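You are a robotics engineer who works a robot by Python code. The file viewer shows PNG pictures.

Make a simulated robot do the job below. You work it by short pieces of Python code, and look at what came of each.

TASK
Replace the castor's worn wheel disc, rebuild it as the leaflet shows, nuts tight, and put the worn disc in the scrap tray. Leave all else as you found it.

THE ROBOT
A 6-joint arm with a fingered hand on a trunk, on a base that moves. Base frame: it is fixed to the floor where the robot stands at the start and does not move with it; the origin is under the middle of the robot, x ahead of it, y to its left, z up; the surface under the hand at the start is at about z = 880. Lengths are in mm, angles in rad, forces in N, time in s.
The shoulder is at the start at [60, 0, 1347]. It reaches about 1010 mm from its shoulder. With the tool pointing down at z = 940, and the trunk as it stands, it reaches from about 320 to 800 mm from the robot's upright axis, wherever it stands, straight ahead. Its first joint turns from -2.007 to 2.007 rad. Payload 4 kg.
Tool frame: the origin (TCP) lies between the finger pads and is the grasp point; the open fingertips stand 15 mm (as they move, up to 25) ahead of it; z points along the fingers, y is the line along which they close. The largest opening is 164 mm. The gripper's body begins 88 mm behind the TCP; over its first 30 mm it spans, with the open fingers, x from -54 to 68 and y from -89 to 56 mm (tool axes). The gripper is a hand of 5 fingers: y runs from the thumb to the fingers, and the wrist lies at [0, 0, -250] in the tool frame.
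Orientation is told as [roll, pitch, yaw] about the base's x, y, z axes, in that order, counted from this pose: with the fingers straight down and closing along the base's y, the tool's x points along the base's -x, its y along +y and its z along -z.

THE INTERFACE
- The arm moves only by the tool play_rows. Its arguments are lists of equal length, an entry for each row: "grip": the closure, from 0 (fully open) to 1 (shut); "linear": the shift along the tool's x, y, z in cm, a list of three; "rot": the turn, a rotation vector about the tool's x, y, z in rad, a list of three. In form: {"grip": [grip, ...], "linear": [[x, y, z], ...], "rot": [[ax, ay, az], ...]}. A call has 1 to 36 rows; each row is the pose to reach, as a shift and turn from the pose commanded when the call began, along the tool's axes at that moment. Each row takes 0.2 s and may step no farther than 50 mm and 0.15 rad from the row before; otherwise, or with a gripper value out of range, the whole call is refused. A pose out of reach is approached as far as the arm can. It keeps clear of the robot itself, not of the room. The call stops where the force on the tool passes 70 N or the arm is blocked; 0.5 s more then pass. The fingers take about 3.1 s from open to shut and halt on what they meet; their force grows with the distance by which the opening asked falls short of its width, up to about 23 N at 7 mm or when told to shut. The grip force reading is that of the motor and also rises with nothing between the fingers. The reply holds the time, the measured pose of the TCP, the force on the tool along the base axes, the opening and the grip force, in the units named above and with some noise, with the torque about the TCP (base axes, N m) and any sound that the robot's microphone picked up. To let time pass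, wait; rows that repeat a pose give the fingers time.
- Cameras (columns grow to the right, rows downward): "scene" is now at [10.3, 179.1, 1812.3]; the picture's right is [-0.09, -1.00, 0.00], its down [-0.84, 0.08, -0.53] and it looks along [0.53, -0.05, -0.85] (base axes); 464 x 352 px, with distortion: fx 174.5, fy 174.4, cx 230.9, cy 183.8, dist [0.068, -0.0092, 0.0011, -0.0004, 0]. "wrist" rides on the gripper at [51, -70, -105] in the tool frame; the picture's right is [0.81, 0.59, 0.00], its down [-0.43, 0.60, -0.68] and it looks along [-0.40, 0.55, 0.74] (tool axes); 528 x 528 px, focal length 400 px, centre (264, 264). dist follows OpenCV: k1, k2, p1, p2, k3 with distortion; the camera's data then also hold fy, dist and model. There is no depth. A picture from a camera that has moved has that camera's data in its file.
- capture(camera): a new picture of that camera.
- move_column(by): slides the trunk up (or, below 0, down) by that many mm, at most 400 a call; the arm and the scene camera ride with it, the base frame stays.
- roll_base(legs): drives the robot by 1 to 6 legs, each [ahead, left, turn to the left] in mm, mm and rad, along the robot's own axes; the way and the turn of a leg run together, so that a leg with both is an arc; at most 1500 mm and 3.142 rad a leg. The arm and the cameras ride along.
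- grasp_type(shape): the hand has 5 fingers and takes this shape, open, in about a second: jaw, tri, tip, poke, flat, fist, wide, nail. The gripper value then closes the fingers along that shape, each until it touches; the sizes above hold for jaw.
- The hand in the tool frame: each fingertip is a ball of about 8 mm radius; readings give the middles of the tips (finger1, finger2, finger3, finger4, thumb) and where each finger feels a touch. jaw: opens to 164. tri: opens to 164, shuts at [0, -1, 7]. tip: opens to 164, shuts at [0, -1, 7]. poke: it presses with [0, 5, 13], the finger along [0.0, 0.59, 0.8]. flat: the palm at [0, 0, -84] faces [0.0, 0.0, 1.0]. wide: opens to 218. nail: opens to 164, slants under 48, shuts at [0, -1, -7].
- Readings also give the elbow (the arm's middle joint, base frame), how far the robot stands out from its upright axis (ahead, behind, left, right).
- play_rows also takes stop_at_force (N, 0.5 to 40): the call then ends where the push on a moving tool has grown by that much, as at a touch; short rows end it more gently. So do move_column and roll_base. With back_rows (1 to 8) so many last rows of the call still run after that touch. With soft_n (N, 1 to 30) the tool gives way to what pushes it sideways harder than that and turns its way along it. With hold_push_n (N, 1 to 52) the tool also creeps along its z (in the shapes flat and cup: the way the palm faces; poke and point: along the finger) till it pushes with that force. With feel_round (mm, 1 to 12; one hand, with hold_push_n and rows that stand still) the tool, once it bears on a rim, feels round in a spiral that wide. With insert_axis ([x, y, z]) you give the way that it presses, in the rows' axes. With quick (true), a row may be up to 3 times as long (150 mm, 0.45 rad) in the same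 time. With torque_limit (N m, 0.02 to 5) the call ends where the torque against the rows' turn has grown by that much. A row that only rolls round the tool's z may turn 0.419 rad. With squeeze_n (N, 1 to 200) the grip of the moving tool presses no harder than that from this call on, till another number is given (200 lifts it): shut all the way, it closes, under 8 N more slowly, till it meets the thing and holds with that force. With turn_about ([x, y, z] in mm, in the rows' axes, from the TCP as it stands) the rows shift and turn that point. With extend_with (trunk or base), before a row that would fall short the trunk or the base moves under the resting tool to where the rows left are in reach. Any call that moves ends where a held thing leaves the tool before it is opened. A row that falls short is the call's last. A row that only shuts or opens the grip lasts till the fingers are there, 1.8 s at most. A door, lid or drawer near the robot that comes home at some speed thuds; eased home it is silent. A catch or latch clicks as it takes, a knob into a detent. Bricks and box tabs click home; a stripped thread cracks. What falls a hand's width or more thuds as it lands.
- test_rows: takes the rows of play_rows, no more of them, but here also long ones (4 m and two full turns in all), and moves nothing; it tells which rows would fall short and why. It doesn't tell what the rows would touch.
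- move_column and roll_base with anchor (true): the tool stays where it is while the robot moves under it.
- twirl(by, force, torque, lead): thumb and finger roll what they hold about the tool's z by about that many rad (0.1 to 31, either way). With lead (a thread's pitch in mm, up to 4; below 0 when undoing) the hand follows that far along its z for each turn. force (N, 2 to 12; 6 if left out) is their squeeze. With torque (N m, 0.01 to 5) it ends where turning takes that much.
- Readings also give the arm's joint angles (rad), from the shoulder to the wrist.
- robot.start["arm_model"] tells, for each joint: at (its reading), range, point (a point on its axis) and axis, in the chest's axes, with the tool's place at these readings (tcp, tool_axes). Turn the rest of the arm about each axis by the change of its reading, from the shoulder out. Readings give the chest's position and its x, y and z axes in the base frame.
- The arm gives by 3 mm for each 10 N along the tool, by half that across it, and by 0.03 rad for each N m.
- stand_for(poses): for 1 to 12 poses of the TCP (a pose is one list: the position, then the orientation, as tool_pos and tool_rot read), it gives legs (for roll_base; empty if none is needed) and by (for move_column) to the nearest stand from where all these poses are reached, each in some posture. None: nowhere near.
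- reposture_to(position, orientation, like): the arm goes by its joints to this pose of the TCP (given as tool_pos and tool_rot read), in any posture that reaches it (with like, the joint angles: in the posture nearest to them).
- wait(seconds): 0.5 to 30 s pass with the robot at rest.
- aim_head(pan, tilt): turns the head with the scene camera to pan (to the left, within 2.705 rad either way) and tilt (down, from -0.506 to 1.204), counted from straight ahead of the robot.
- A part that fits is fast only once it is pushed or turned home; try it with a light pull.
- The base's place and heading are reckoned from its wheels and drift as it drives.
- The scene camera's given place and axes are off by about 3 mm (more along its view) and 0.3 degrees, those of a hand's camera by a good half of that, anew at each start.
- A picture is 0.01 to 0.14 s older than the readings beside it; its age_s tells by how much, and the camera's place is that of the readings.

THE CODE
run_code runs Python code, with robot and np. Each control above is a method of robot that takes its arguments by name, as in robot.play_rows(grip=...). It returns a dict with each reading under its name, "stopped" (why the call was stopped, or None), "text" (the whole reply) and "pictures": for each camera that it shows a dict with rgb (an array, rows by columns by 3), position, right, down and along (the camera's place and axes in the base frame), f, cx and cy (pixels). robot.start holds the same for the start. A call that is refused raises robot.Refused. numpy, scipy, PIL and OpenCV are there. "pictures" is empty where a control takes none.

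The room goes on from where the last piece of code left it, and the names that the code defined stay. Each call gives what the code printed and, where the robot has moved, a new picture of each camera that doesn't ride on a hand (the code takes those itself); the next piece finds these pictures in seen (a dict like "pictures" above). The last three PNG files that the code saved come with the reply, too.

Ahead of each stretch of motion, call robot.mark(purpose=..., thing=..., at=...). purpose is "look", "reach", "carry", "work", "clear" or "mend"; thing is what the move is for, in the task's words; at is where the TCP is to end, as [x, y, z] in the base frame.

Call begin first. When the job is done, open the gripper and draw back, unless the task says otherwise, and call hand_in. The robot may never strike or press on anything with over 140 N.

Request:
begin()

```text
The code runs in /workdir/runs/start0.
t: 0.0
tool_pos: [438.9, -241.2, 1179.5]
tool_rot: [-0.002, 0.002, 0.001]
ft_force: [-0.4, 0.2, 0.7]
ft_torque: [0.03, -0.02, 0.01]
width: 164.0
grasp_force: 0.0
shape: jaw
fingertips: [[85.1, -28.2, 6.7], [52.6, 72.7, 7.2], [-53.2, 72.7, 7.2], [-84.8, -27.7, 7.2], [-0.5, -90.7, 6.7]]
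joint angles: [0.571, 0.255, 0.0, 2.07, 0.0, 0.817, -2.142]
elbow: [167.9, -70.3, 1680.2]
trunk travel left (down, up): [-875.0, 115.0]
robot x, y, heading: [0.2, 1.3, 0.003]
stands out: [535.0, 308.0, 308.0, 341.0]
chest position: [0.6, 0.9, 1347.1]
chest axes: [[1.0, 0.0, -0.0009], [0.0, 1.0, 0.0], [0.0009, 0.0, 1.0]]
head pan, tilt: [-0.094, 1.012]
at 0 s; pictures: scene
```

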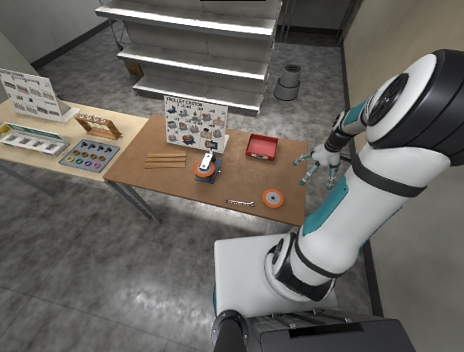

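```python
import numpy as np, cv2
from PIL import Image
print(robot.start.keys())
for k,v in robot.start.items():
    if k!='pictures': print(k, v)
p=robot.start['pictures']['scene']
print({k:v for k,v in p.items() if k!='rgb'})
def save(rgb,name,box=None,s=1):
    im=Image.fromarray(np.asarray(rgb).astype(np.uint8))
    if box: im=im.crop(box)
    if s!=1: im=im.resize((int(im.width*s),int(im.height*s)),Image.BICUBIC)
    im.save(name)
save(p['rgb'],'a.png',(130,80,330,240),6)
w=robot.capture(camera='wrist')
print(w.keys())
```

```text
dict_keys(['stopped', 'text', 't', 'tool_pos', 'tool_rot', 'ft_force', 'ft_torque', 'width', 'grasp_force', 'shape', 'fingertips', 'joint angles', 'elbow', 'trunk travel left (down, up)', 'robot x, y, heading', 'stands out', 'chest position', 'chest axes', 'head pan, tilt', 'pictures', 'arm_model'])
stopped None
text t: 0.0
tool_pos: [438.9, -241.2, 1179.5]
tool_rot: [-0.002, 0.002, 0.001]
ft_force: [-0.4, 0.2, 0.7]
ft_torque: [0.03, -0.02, 0.01]
width: 164.0
grasp_force: 0.0
shape: jaw
fingertips: [[85.1, -28.2, 6.7], [52.6, 72.7, 7.2], [-53.2, 72.7, 7.2], [-84.8, -27.7, 7.2], [-0.5, -90.7, 6.7]]
joint angles: [0.571, 0.255, 0.0, 2.07, 0.0, 0.817, -2.142]
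elbow: [167.9, -70.3, 1680.2]
trunk travel left (down, up): [-875.0, 115.0]
robot x, y, heading: [0.2, 1.3, 0.003]
stands out: [535.0, 308.0, 308.0, 341.0]
chest position: [0.6, 0.9, 1347.1]
chest axes: [[1.0, 0.0, -0.0009], [0.0, 1.0, 0.0], [0.0009, 0.0, 1.0]]
head pan, tilt: [-0.094, 1.012]
t 0.0
tool_pos [438.9, -241.2, 1179.5]
tool_rot [-0.002, 0.002, 0.001]
ft_force [-0.4, 0.2, 0.7]
ft_torque [0.03, -0.02, 0.01]
width 164.0
grasp_force 0.0
shape jaw
fingertips [[85.1, -28.2, 6.7], [52.6, 72.7, 7.2], [-53.2, 72.7, 7.2], [-84.8, -27.7, 7.2], [-0.5, -90.7, 6.7]]
joint angles [0.571, 0.255, 0.0, 2.07, 0.0, 0.817, -2.142]
elbow [167.9, -70.3, 1680.2]
trunk travel left (down, up) [-875.0, 115.0]
robot x, y, heading [0.2, 1.3, 0.003]
stands out [535.0, 308.0, 308.0, 341.0]
chest position [0.6, 0.9, 1347.1]
chest axes [[1.0, 0.0, -0.0009], [0.0, 1.0, 0.0], [0.0009, 0.0, 1.0]]
head pan, tilt [-0.094, 1.012]
arm_model {'at': [0.56985, 0.25534, 0.0, 2.06909, -0.00017, 0.81716, -2.14065], 'range': [[-1.95477, 1.95477], [-0.31416, 2.70526], [0.0, 0.0], [0.03491, 2.56563], [-2.86234, 2.86234], [-1.41372, 1.41372], [-3.00197, 3.00197]], 'point': [[58.8, 0.0, -99.6], [58.7, 0.0, 0.4], [81.1, -14.5, 102.8], [165.2, -68.5, 332.0], [267.1, -133.7, 272.0], [436.0, -241.9, 84.0], [436.1, -241.9, 14.0]], 'axis': [[0.0009, 0.0, -1.0], [0.5396, 0.842, 0.0005], [0.0, 0.0, 0.0], [0.5396, 0.842, 0.0005], [0.6146, -0.3934, -0.6837], [0.5395, 0.842, 0.0004], [0.0009, -0.0001, -1.0]], 'slides': [False, False, False, False, False, False, False], 'tcp': [436.3, -241.9, -166.0], 'tool_axes': [[-1.0, 0.0, -0.0009], [0.0, 1.0, -0.0001], [0.0009, -0.0001, -1.0]]}
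{'position': array([  10.3,  179.1, 1812.3]), 'right': array([-9.330e-02, -9.956e-01,  1.000e-04]), 'down': array([-0.8447,  0.0791, -0.5293]), 'along': array([ 0.527 , -0.0495, -0.8484]), 'f': 174.5, 'cx': 230.9, 'cy': 183.8, 'fy': 174.4, 'dist': array([ 0.068 , -0.0092,  0.0011, -0.0004,  0.    ]), 'model': 'radial', 'age_s': 0.054}
dict_keys(['stopped', 'text', 'taken', 'pictures'])
at 0 s; pictures: a.png
```

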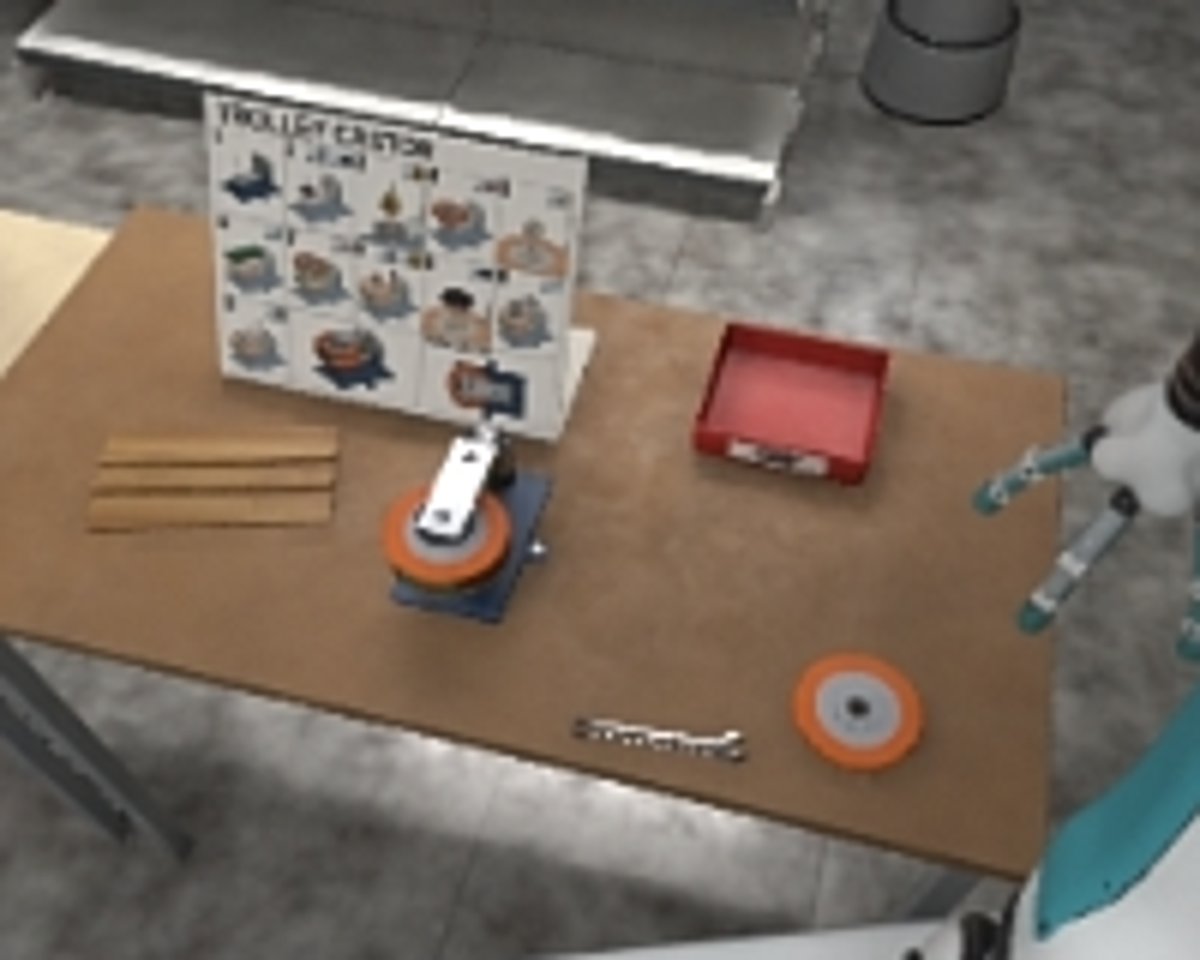

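```python
wp=w['pictures']['wrist']
print({k:v for k,v in wp.items() if k!='rgb'})
save(wp['rgb'],'w.png',None,1.5)
def ray(p,u,v):
    K=np.array([[p['f'],0,p['cx']],[0,p.get('fy',p['f']),p['cy']],[0,0,1]])
    d=np.array(p.get('dist',np.zeros(5)),float)
    x,y=cv2.undistortPoints(np.array([[[u,v]]],float),K,d)[0,0]
    r=np.array(p['right'])*x+np.array(p['down'])*y+np.array(p['along'])
    return r/np.linalg.norm(r)
def onz(p,u,v,z):
    r=ray(p,u,v);o=np.array(p['position']);return o+r*(z-o[2])/r[2]
def proj(p,X):
    X=np.atleast_2d(np.array(X,float))-np.array(p['position'])
    c=np.stack([X@np.array(p['right']),X@np.array(p['down']),X@np.array(p['along'])],1)
    K=np.array([[p['f'],0,p['cx']],[0,p.get('fy',p['f']),p['cy']],[0,0,1]])
    d=np.array(p.get('dist',np.zeros(5)),float)
    return cv2.projectPoints(c,np.zeros(3),np.zeros(3),K,d)[0][:,0]
np.set_printoptions(precision=1,suppress=True)
for n,(a,b,z) in dict(newdisc=(858,708,890),sp1=(578,730,882),sp2=(745,745,882),tray1=(697,450,880),tray2=(862,483,880),tray3=(888,350,915),tray4=(728,325,915),
  castor=(445,530,950),leafBL=(222,378,880),leafBR=(558,440,880),base1=(392,602,885),base2=(497,620,885),base3=(550,477,885),rack1=(88,530,880),rack2=(330,522,880),rack3=(337,428,880),rack4=(108,437,880),
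  tableFR=(1035,875,880),tableBR=(1063,375,880),tableFL=(0,630,880),tableBL=(135,210,880)).items():
    print(n,onz(p,130+a/6-0.5,80+b/6-0.5,z))
```

```text
{'position': array([ 387.5, -311.5, 1285. ]), 'right': array([-0.8089,  0.588 ,  0.0011]), 'down': array([0.4334, 0.5951, 0.6768]), 'along': array([ 0.3973,  0.548 , -0.7362]), 'f': 400.2, 'cx': 264.0, 'cy': 264.0, 'age_s': 0.028}
newdisc [ 465.2 -110.8  890. ]
sp1 [470.4 165.9 882. ]
sp2 [439.2   4.9 882. ]
tray1 [821.3  -1.2 880. ]
tray2 [ 753.9 -181.5  880. ]
tray3 [ 924.3 -242.9  915. ]
tray4 [986.  -59.4 915. ]
castor [677.2 285.1 950. ]
leafBL [986.7 558.6 880. ]
leafBR [851.9 159.7 880. ]
base1 [637.2 349.7 885. ]
base2 [604.3 240.4 885. ]
base3 [792.4 172.8 885. ]
rack1 [765.9 679.9 880. ]
rack2 [754.  420.3 880. ]
rack3 [893.8 418.1 880. ]
rack4 [901.4 678.9 880. ]
tableFR [ 289.7 -234.   880. ]
tableBR [ 895.6 -458.   880. ]
tableFL [642.9 745.9 880. ]
tableBL [1312.   701.6  880. ]
at 0 s; pictures: w.png
```

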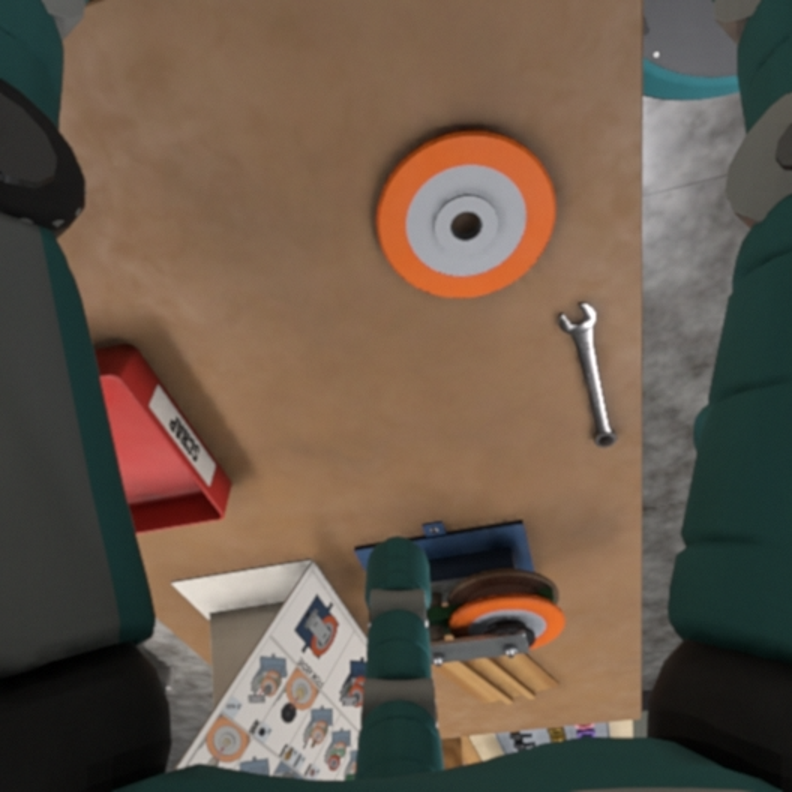

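```python
def cap(cam,n=1):
    ps=[robot.capture(camera=cam)['pictures'][cam] for i in range(n)]
    q=dict(ps[-1]); q['rgb']=np.mean([np.asarray(x['rgb'],float) for x in ps],0)
    for k in ('position','right','down','along'): q[k]=np.mean([np.array(x[k]) for x in ps],0)
    return q
s0=cap('scene',6); w0=cap('wrist',6)
save(s0['rgb'],'s.png',None,3)
save(np.rot90(w0['rgb'],2),'w.png',(130,0,430,200),4)
for z in (1150,1200,1247):
    print(z,onz(s0,215,241,z),onz(s0,218,312,z),onz(s0,290,233,z),onz(s0,338,305,z))
print(onz(w0,466/1.5,225/1.5,895), onz(s0,273,198,895))
```

```text
1150 [ 179.6  222.  1150. ] [ -25.6  221.1 1150. ] [ 183.7  -60.7 1150. ] [ -37.7 -141.5 1150. ]
1200 [ 166.8  218.8 1200. ] [ -22.9  217.9 1200. ] [ 170.6  -42.6 1200. ] [ -34.  -117.3 1200. ]
1247 [ 154.8  215.7 1247. ] [ -20.4  215.  1247. ] [ 158.3  -25.6 1247. ] [ -30.6  -94.5 1247. ]
[ 462.9 -123.8  895. ] [ 459.2 -111.4  895. ]
at 0 s; pictures: s.png, w.png
```

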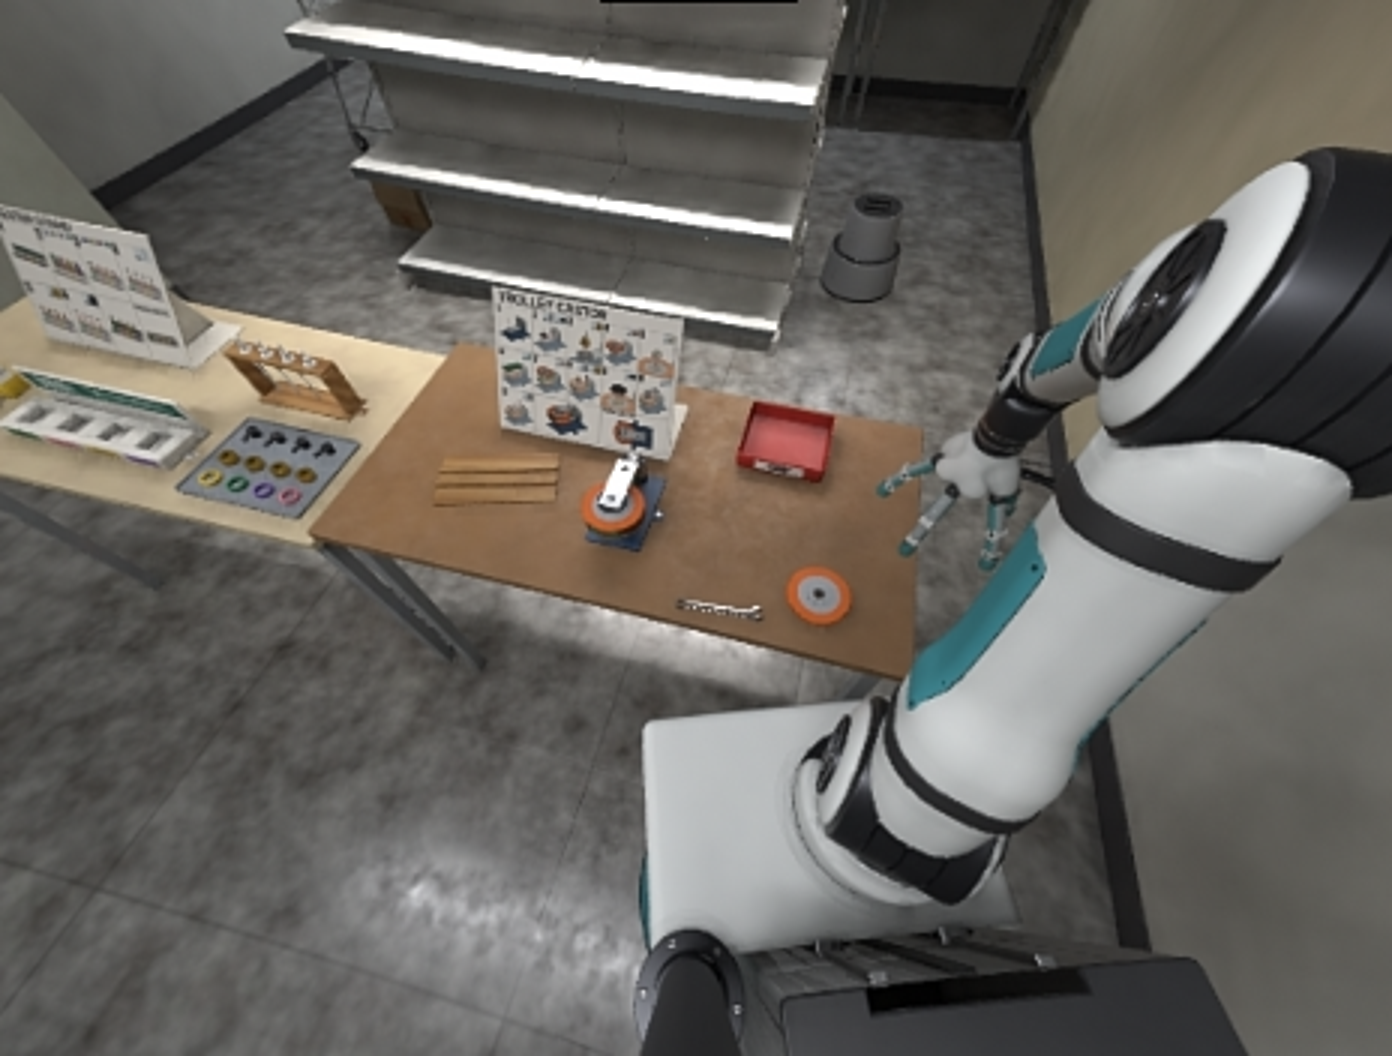

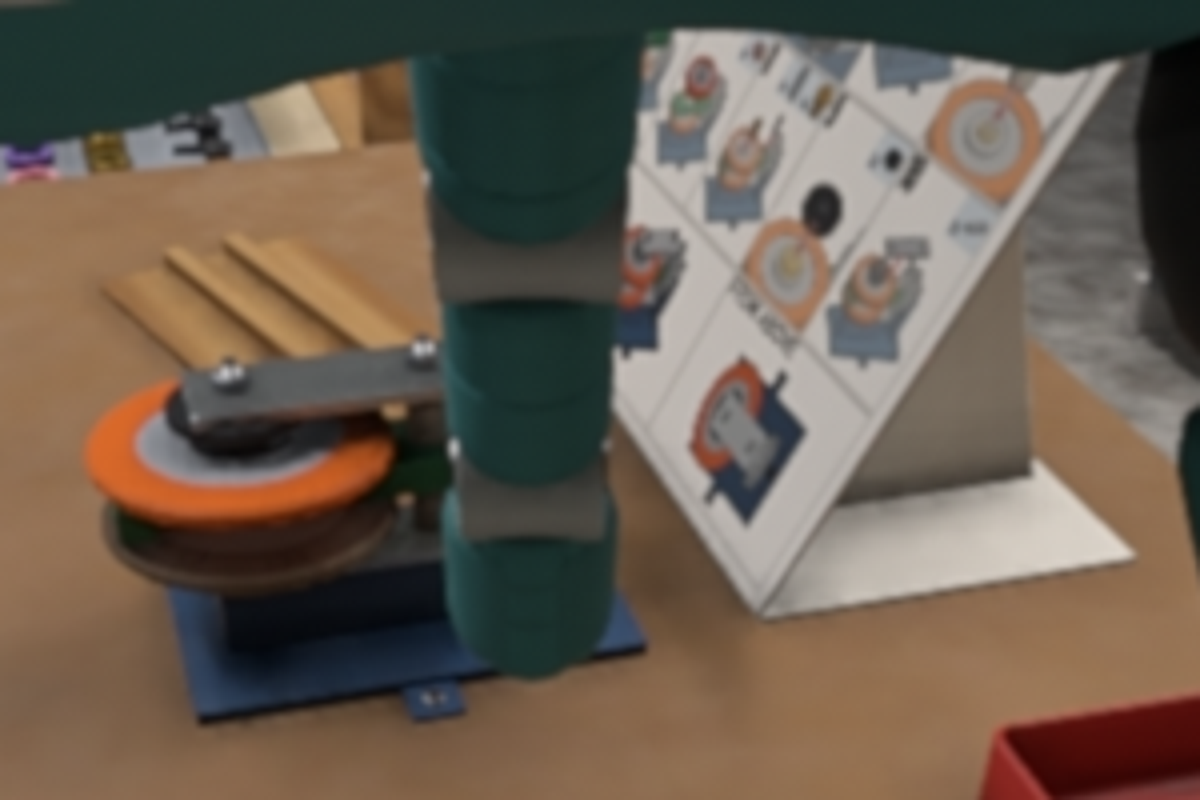

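```python
from scipy.spatial.transform import Rotation as Rot, Slerp
R0=np.diag([-1.,1,-1])
def Rof(rpy): return Rot.from_euler('xyz',rpy).as_matrix()@R0
def rpyof(R): return Rot.from_matrix(R@R0).as_euler('xyz')
def Ryaw(y): return Rof([0,0,y])
nn=np.array([0.941,-0.339,0]); tt=np.array([0.339,0.941,0])
# leaflet top corners
for nm,(u,v),t0 in (('TL',(164,95.5),np.array([987,559,0])@tt),('TR',(227.5,106),np.array([852,160,0])@tt)):
    r=ray(s0,u,v);o=s0['position'];X=o+r*(t0-o@tt)/(r@tt);print(nm,X,X@nn,X@tt)
def tri(obs):
    A=np.zeros((3,3));b=np.zeros(3)
    for p,u,v in obs:
        r=ray(p,u,v);M=np.eye(3)-np.outer(r,r);A+=M;b+=M@np.array(p['position'])
    X=np.linalg.solve(A,b)
    return X,[np.round(proj(p,X)[0]-[u,v],1) for p,u,v in obs]
print('disc',tri([(w0,466/1.5-.17,225/1.5-.17),(s0,818.5/3-.33,594/3-.33)]))
print('ring',tri([(w0,604/1.5-.17,438/1.5-.17),(s0,681/3-.33,604/3-.33)]))
print('leafBR',tri([(w0,313/1.5-.17,561/1.5-.17),(s0,670/3-.33,459/3-.33)]))
print(robot.stand_for(poses=[[677,285,1000,0,0,-1.3],[465,-115,890,0,0,-1.3],[830,550,900,0,0,-1.3],[860,-120,920,0,0,-1.3],[455,85,885,0,0,-1.3]]))
```

```text
TL [1136.   505.3 1138.5] 897.7182286871076 860.612
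TR [ 997.5  107.6 1138.8] 902.1642224713029 439.3879999999999
disc (array([ 468.1, -114.9,  877.8]), [array([-1. ,  1.6]), array([0.2, 0.3])])
ring (array([475.1, 160.8, 874.5]), [array([ 0.1, -0.1]), array([-0. , -0.1])])
leafBR (array([854.9, 156.1, 876.6]), [array([-0.3,  0.4]), array([-0. ,  0.1])])
{'stopped': None, 'text': 'legs: [[375.0, 225.0, 0.0]]\nby: 100.0', 'legs': [[375.0, 225.0, 0.0]], 'by': 100.0, 'pictures': {}}
at 0 s; pictures: scene
```

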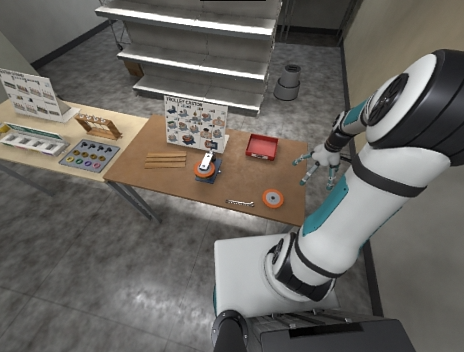

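```python
robot.mark(purpose='reach',thing='castor',at=[619,59,1180])
r=robot.roll_base(legs=[[180,300,0]])
print(r['text'])
s1=cap('scene',6); w1=cap('wrist',6)
save(np.rot90(w1['rgb'],2),'w.png',None,2)
```

```text
t: 2.7
tool_pos: [620.1, 57.3, 1180.9]
tool_rot: [-0.002, 0.002, -0.001]
ft_force: [-0.4, -0.5, -0.5]
ft_torque: [-0.03, 0.01, 0.01]
width: 164.0
grasp_force: 0.1
shape: jaw
fingertips: [[85.1, -28.2, 6.7], [52.6, 72.7, 7.2], [-53.2, 72.7, 7.2], [-84.8, -27.7, 7.2], [-0.5, -90.7, 6.7]]
joint angles: [0.569, 0.255, 0.0, 2.068, -0.002, 0.819, -2.14]
elbow: [348.6, 231.4, 1678.3]
trunk travel left (down, up): [-875.0, 115.0]
robot x, y, heading: [184.4, 297.2, -0.001]
stands out: [536.0, 339.0, 312.0, 340.0]
chest position: [182.7, 300.2, 1347.1]
chest axes: [[1.0, -0.0013, -0.0011], [0.0013, 1.0, -0.0003], [0.0011, 0.0003, 1.0]]
head pan, tilt: [-0.093, 1.012]
at 3 s; pictures: scene, w.png
```

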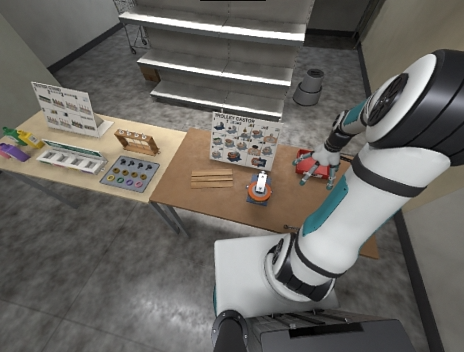

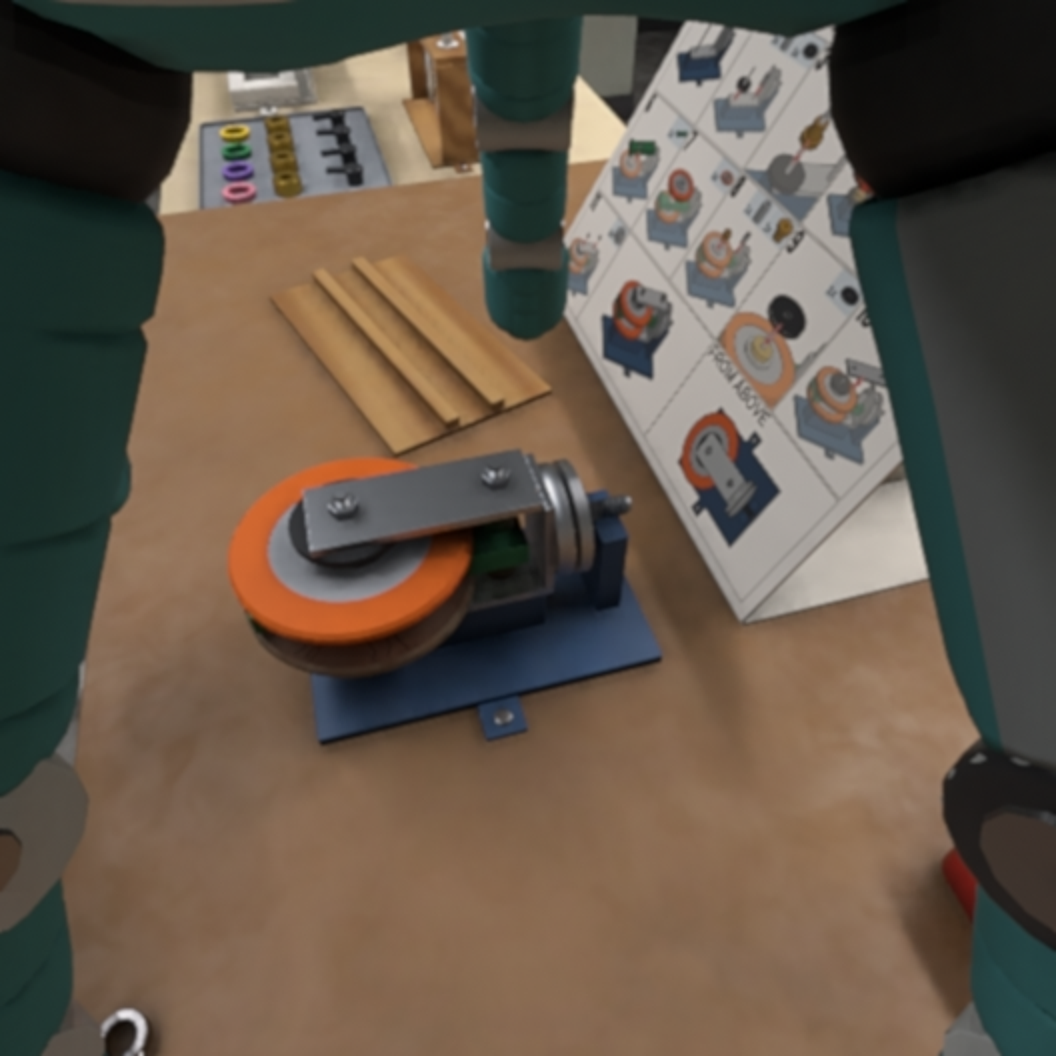

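```python
save(np.rot90(w1['rgb'],2),'w.png',(105,210,345,380),6)
CAMP=np.array([51,-70,-105.])
Rt=Rof(r['tool_rot'])
CAMR=np.stack([Rt.T@np.array(w1[k]) for k in('right','down','along')],1)
print(np.round(CAMR,3).tolist(), Rt.T@(w1['position']-np.array(r['tool_pos'])))
S={'p':np.array(r['tool_pos'],float),'R':Rof(r['tool_rot']),'g':0.0,'last':r}
S['R']=Ryaw(0.0)
def rows_for(path,grips,p0=None,R0_=None):
    p0=S['p'] if p0 is None else p0; Rr=S['R'] if R0_ is None else R0_
    lin=[(Rr.T@(np.array(p)-p0)/10).tolist() for p,R in path]
    rot=[Rot.from_matrix(Rr.T@R).as_rotvec().tolist() for p,R in path]
    return dict(grip=[float(min(1,max(0,g))) for g in grips],linear=lin,rot=rot)
def plan(wps,step=40,rstep=0.12,ease=True,nmin=1,blend=0):
    """wps: list of (p,R); piecewise path from the commanded pose, corners rounded, eased at both ends"""
    P=[S['p']]+[np.array(w[0],float) for w in wps]; Rs=[S['R']]+[w[1] for w in wps]
    L=[max(np.linalg.norm(P[i+1]-P[i])/step,Rot.from_matrix(Rs[i].T@Rs[i+1]).magnitude()/rstep,1e-6) for i in range(len(wps))]
    c=np.r_[0,np.cumsum(L)]; sl=Slerp(c,Rot.from_matrix(np.array(Rs)))
    pos=lambda s:np.array([np.interp(s,c,[p[k] for p in P]) for k in range(3)])
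    T=c[-1]
    n=max(nmin,int(np.ceil(T))+(1 if ease and T>1.5 else 0))
    wgt=np.ones(n)
    if ease and n>=3: wgt[0]=wgt[-1]=0.5
    ss=np.cumsum(wgt)/wgt.sum()*T
    out=[]
    for s in ss:
        s=min(s,T); b=min(blend,s,T-s)
        p=pos(s) if b<=0 else np.mean([pos(x) for x in np.linspace(s-b,s+b,9)],0)
        out.append((p,sl(s).as_matrix()))
    return out
def campose(cp,look,roll=0.0):
    """tool pose that puts the wrist camera at cp, looking at look, picture upside-down level"""
    a=np.array(look,float)-cp;a/=np.linalg.norm(a)
    rgt=-np.cross(a,[0,0,1.]);rgt/=np.linalg.norm(rgt);dn=np.cross(a,rgt)
    Rc=np.stack([rgt,dn,a],1)@Rot.from_rotvec([0,0,roll]).as_matrix()
    R=Rc@CAMR.T; R=Rot.from_matrix(R).as_matrix()
    return cp-R@CAMP,R
def camat(p,R):
    Rc=R@CAMR
    return dict(position=p+R@CAMP,right=Rc[:,0],down=Rc[:,1],along=Rc[:,2],f=400.2,cx=264.,cy=264.)
LC=np.array([[987,559,876],[855,156,876],[997,108,1139],[1136,505,1139.]])
cen=LC.mean(0)
for dist,el,up in ((430,38,9),(470,36,9),(500,36,9)):
    e=np.radians(el);cp=cen-nn*dist*np.cos(e)+np.array([0,0,dist*np.sin(e)])
    e2=np.radians(el-up);pp,RR=campose(cp,cp+nn*np.cos(e2)-np.array([0,0,np.sin(e2)]))
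    print(cp,pp,np.round(rpyof(RR),2).tolist(),proj(camat(pp,RR),LC).tolist())
    print(robot.test_rows(**rows_for([(pp,RR)],[0]))['text'])
```

```text
[[0.809, -0.433, -0.397], [0.588, 0.594, 0.549], [-0.002, -0.678, 0.735]] [  49.6  -70.7 -103.8]
[ 674.9  446.9 1272.2] [ 783.2  407.5 1199.8] [0.26, -0.19, -1.31] [[467.430676083285, 49.606099868672715], [64.49604801563066, 60.71603871809876], [68.91855427471023, 344.0607209621028], [461.8298473043751, 342.95086598677653]]
every row is in reach
fingertips at the last pose, as now bent (base frame): [[737.0, 479.0, 1170.0], [839.0, 478.0, 1201.0], [865.0, 377.0, 1221.0], [780.0, 317.0, 1202.0], [701.0, 380.0, 1170.0]]
[ 635.9  460.9 1283.8] [ 746.6  420.7 1215.4] [0.29, -0.21, -1.32] [[452.00671147050554, 60.660064619167315], [79.34668693543293, 70.44031473132057], [87.3443587019342, 330.9908313668903], [443.0357764183862, 330.0022672213985]]
every row is in reach
fingertips at the last pose, as now bent (base frame): [[702.0, 492.0, 1183.0], [802.0, 491.0, 1218.0], [828.0, 391.0, 1240.0], [743.0, 331.0, 1218.0], [666.0, 393.0, 1184.0]]
[ 613.1  469.1 1301.4] [ 723.7  428.9 1233. ] [0.29, -0.21, -1.32] [[440.38420758200175, 69.31219309071977], [90.50400154042703, 78.30640096989512], [97.71896141638919, 323.3343019974194], [432.4500340586935, 322.3525917675035]]
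every row is in reach
fingertips at the last pose, as now bent (base frame): [[679.0, 500.0, 1201.0], [779.0, 500.0, 1236.0], [805.0, 399.0, 1258.0], [720.0, 339.0, 1236.0], [643.0, 401.0, 1201.0]]
at 3 s; pictures: scene, w.png
```

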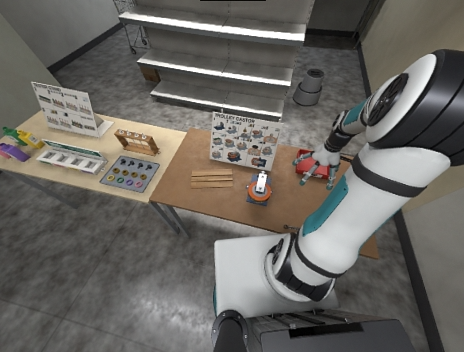

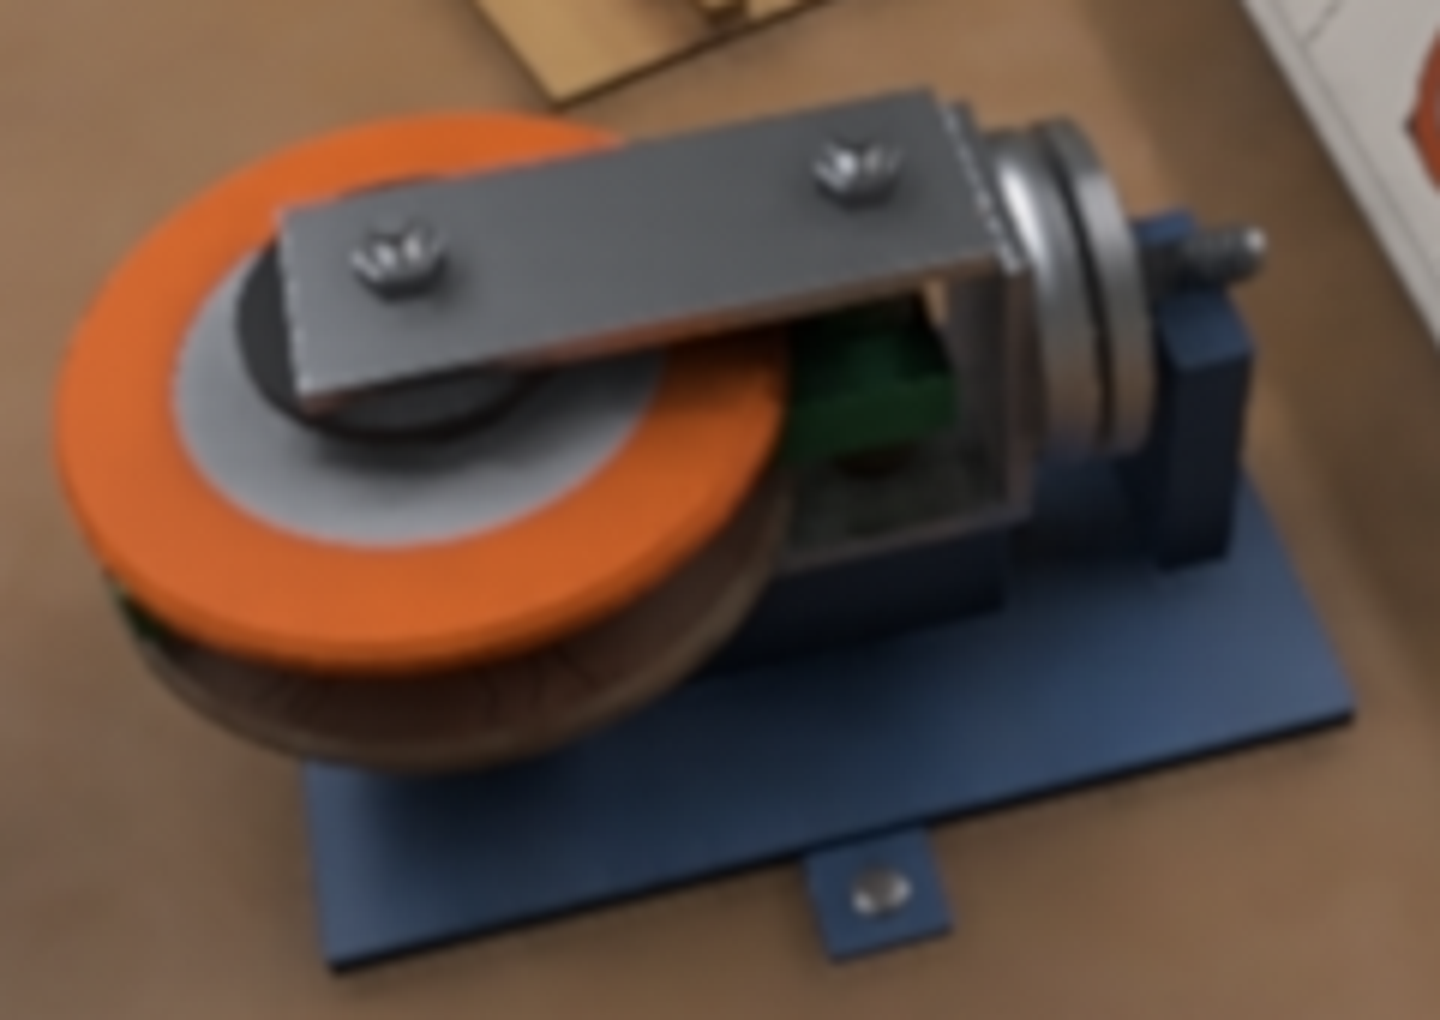

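```python
def show(r,keys=('t','tool_pos','tool_rot','ft_force','ft_torque','width','grasp_force')):
    lines=r['text'].split('\n')
    skip=('shape','elbow','trunk travel','robot x','stands out','chest','head pan','fingertips:','joint angles')
    print(' | '.join(l for l in lines if not l.startswith(skip)))
def play(path,grips=None,**kw):
    if grips is None: grips=[S['g']]*len(path)
    elif np.isscalar(grips): grips=[grips]*len(path)
    r=robot.play_rows(**rows_for(path,grips),**kw)
    S['last']=r
    if r['stopped'] or any(k in kw for k in('hold_push_n','soft_n','feel_round')):
        S['p']=np.array(r['tool_pos'],float);S['R']=Rof(r['tool_rot'])
    else:
        S['p']=np.array(path[-1][0],float);S['R']=path[-1][1]
    S['g']=grips[-1]
    show(r);return r
def go(wps,g=None,g_by=1.0,step=40,rstep=0.12,blend=0.8,nmin=1,ease=True,**kw):
    path=plan(wps,step,rstep,ease,nmin,blend)
    n=len(path)
    gs=[S['g']]*n if g is None else [S['g']+(g-S['g'])*min(1,(i+1)/max(1,n*g_by)) for i in range(n)]
    return play(path,gs,**kw)
e=np.radians(37);dist=450;cp=cen-nn*dist*np.cos(e)+np.array([0,0,dist*np.sin(e)])
e2=np.radians(28);pp,RR=campose(cp,cp+nn*np.cos(e2)-np.array([0,0,np.sin(e2)]))
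robot.mark(purpose='look',thing='leaflet',at=pp.tolist())
r=robot.grasp_type(shape='nail');print(r['text'])
r=go([(pp,RR)])
w2=cap('wrist',8)
save(np.rot90(w2['rgb'],2),'w.png',None,2.5)
```

```text
t: 3.6
tool_pos: [619.9, 56.9, 1180.9]
tool_rot: [-0.002, 0.002, -0.001]
ft_force: [0.6, -1.0, 0.2]
ft_torque: [0.0, 0.02, 0.01]
width: 164.0
grasp_force: 0.1
shape: nail
fingertips: [[110.6, -36.5, -7.7], [52.6, 72.7, 7.2], [-53.2, 72.7, 7.2], [-110.3, -36.5, -8.5], [-0.5, -90.7, 6.7]]
joint angles: [0.569, 0.255, 0.0, 2.068, -0.002, 0.819, -2.14]
elbow: [348.6, 231.4, 1678.3]
trunk travel left (down, up): [-875.0, 115.0]
robot x, y, heading: [184.4, 297.3, -0.001]
stands out: [562.0, 339.0, 312.0, 341.0]
chest position: [182.5, 299.9, 1347.1]
chest axes: [[1.0, -0.0014, -0.0009], [0.0014, 1.0, 0.0], [0.0009, 0.0, 1.0]]
head pan, tilt: [-0.094, 1.012]
t: 7.4 | tool_pos: [764.3, 413.0, 1207.4] | tool_rot: [0.272, -0.196, -1.318] | ft_force: [0.3, 0.0, -0.1] | ft_torque: [0.0, 0.01, 0.01] | width: 164.0 | grasp_force: 0.0 | joints allow a turn about the tool's z of: [2.618, -3.316]
at 7 s; pictures: scene, w.png
```

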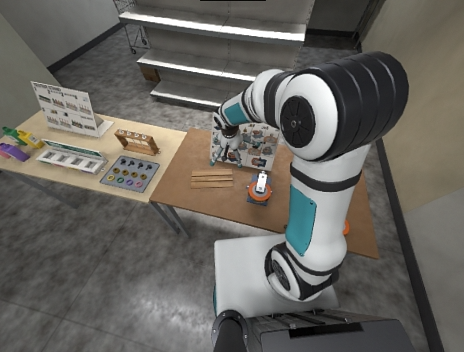

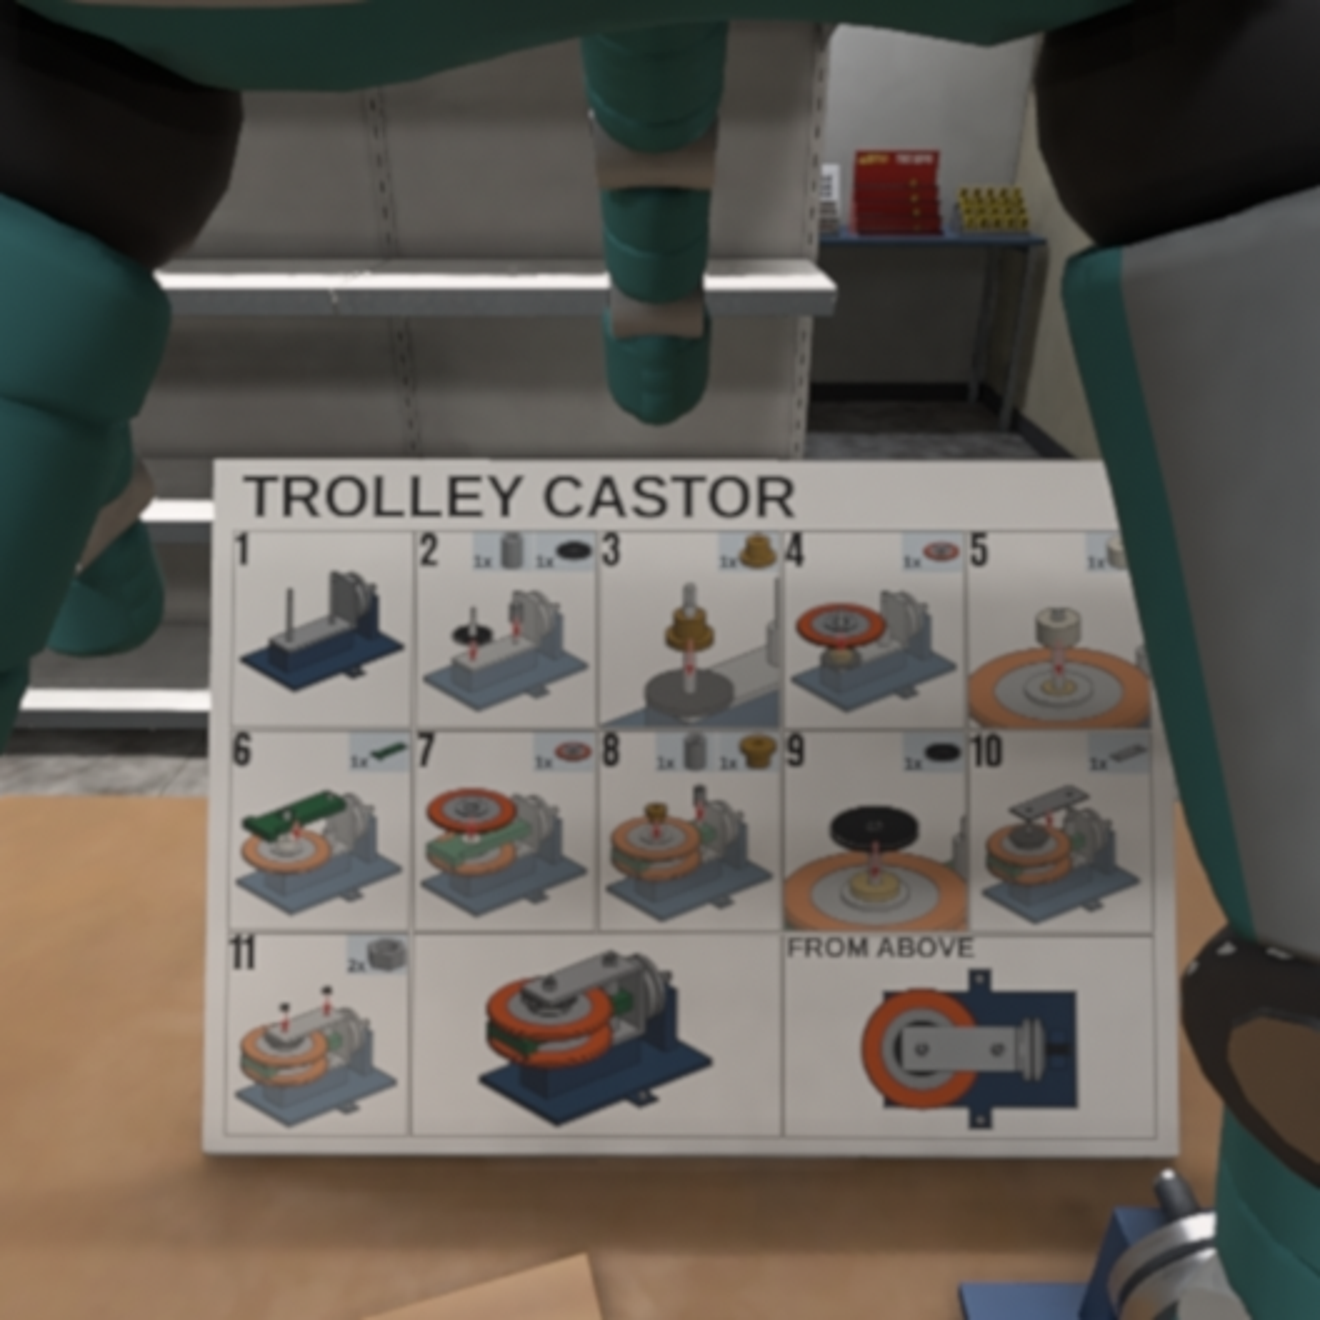

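```python
w2=cap('wrist',20)
im=np.rot90(w2['rgb'],2)
def enh(im,sig=1.2,amt=1.5,gain=1.35):
    im=np.ascontiguousarray(im,dtype=np.float32)
    b=cv2.GaussianBlur(im,(0,0),sig)
    return np.clip((im+amt*(im-b))*gain,0,255)
e_=enh(im)
save(e_,'a.png',(88,208,318,375),7)
save(e_,'b.png',(238,208,468,375),7)
save(e_,'c.png',(88,368,468,460),4.5)
```

```text
at 7 s; pictures: a.png, b.png, c.png
```

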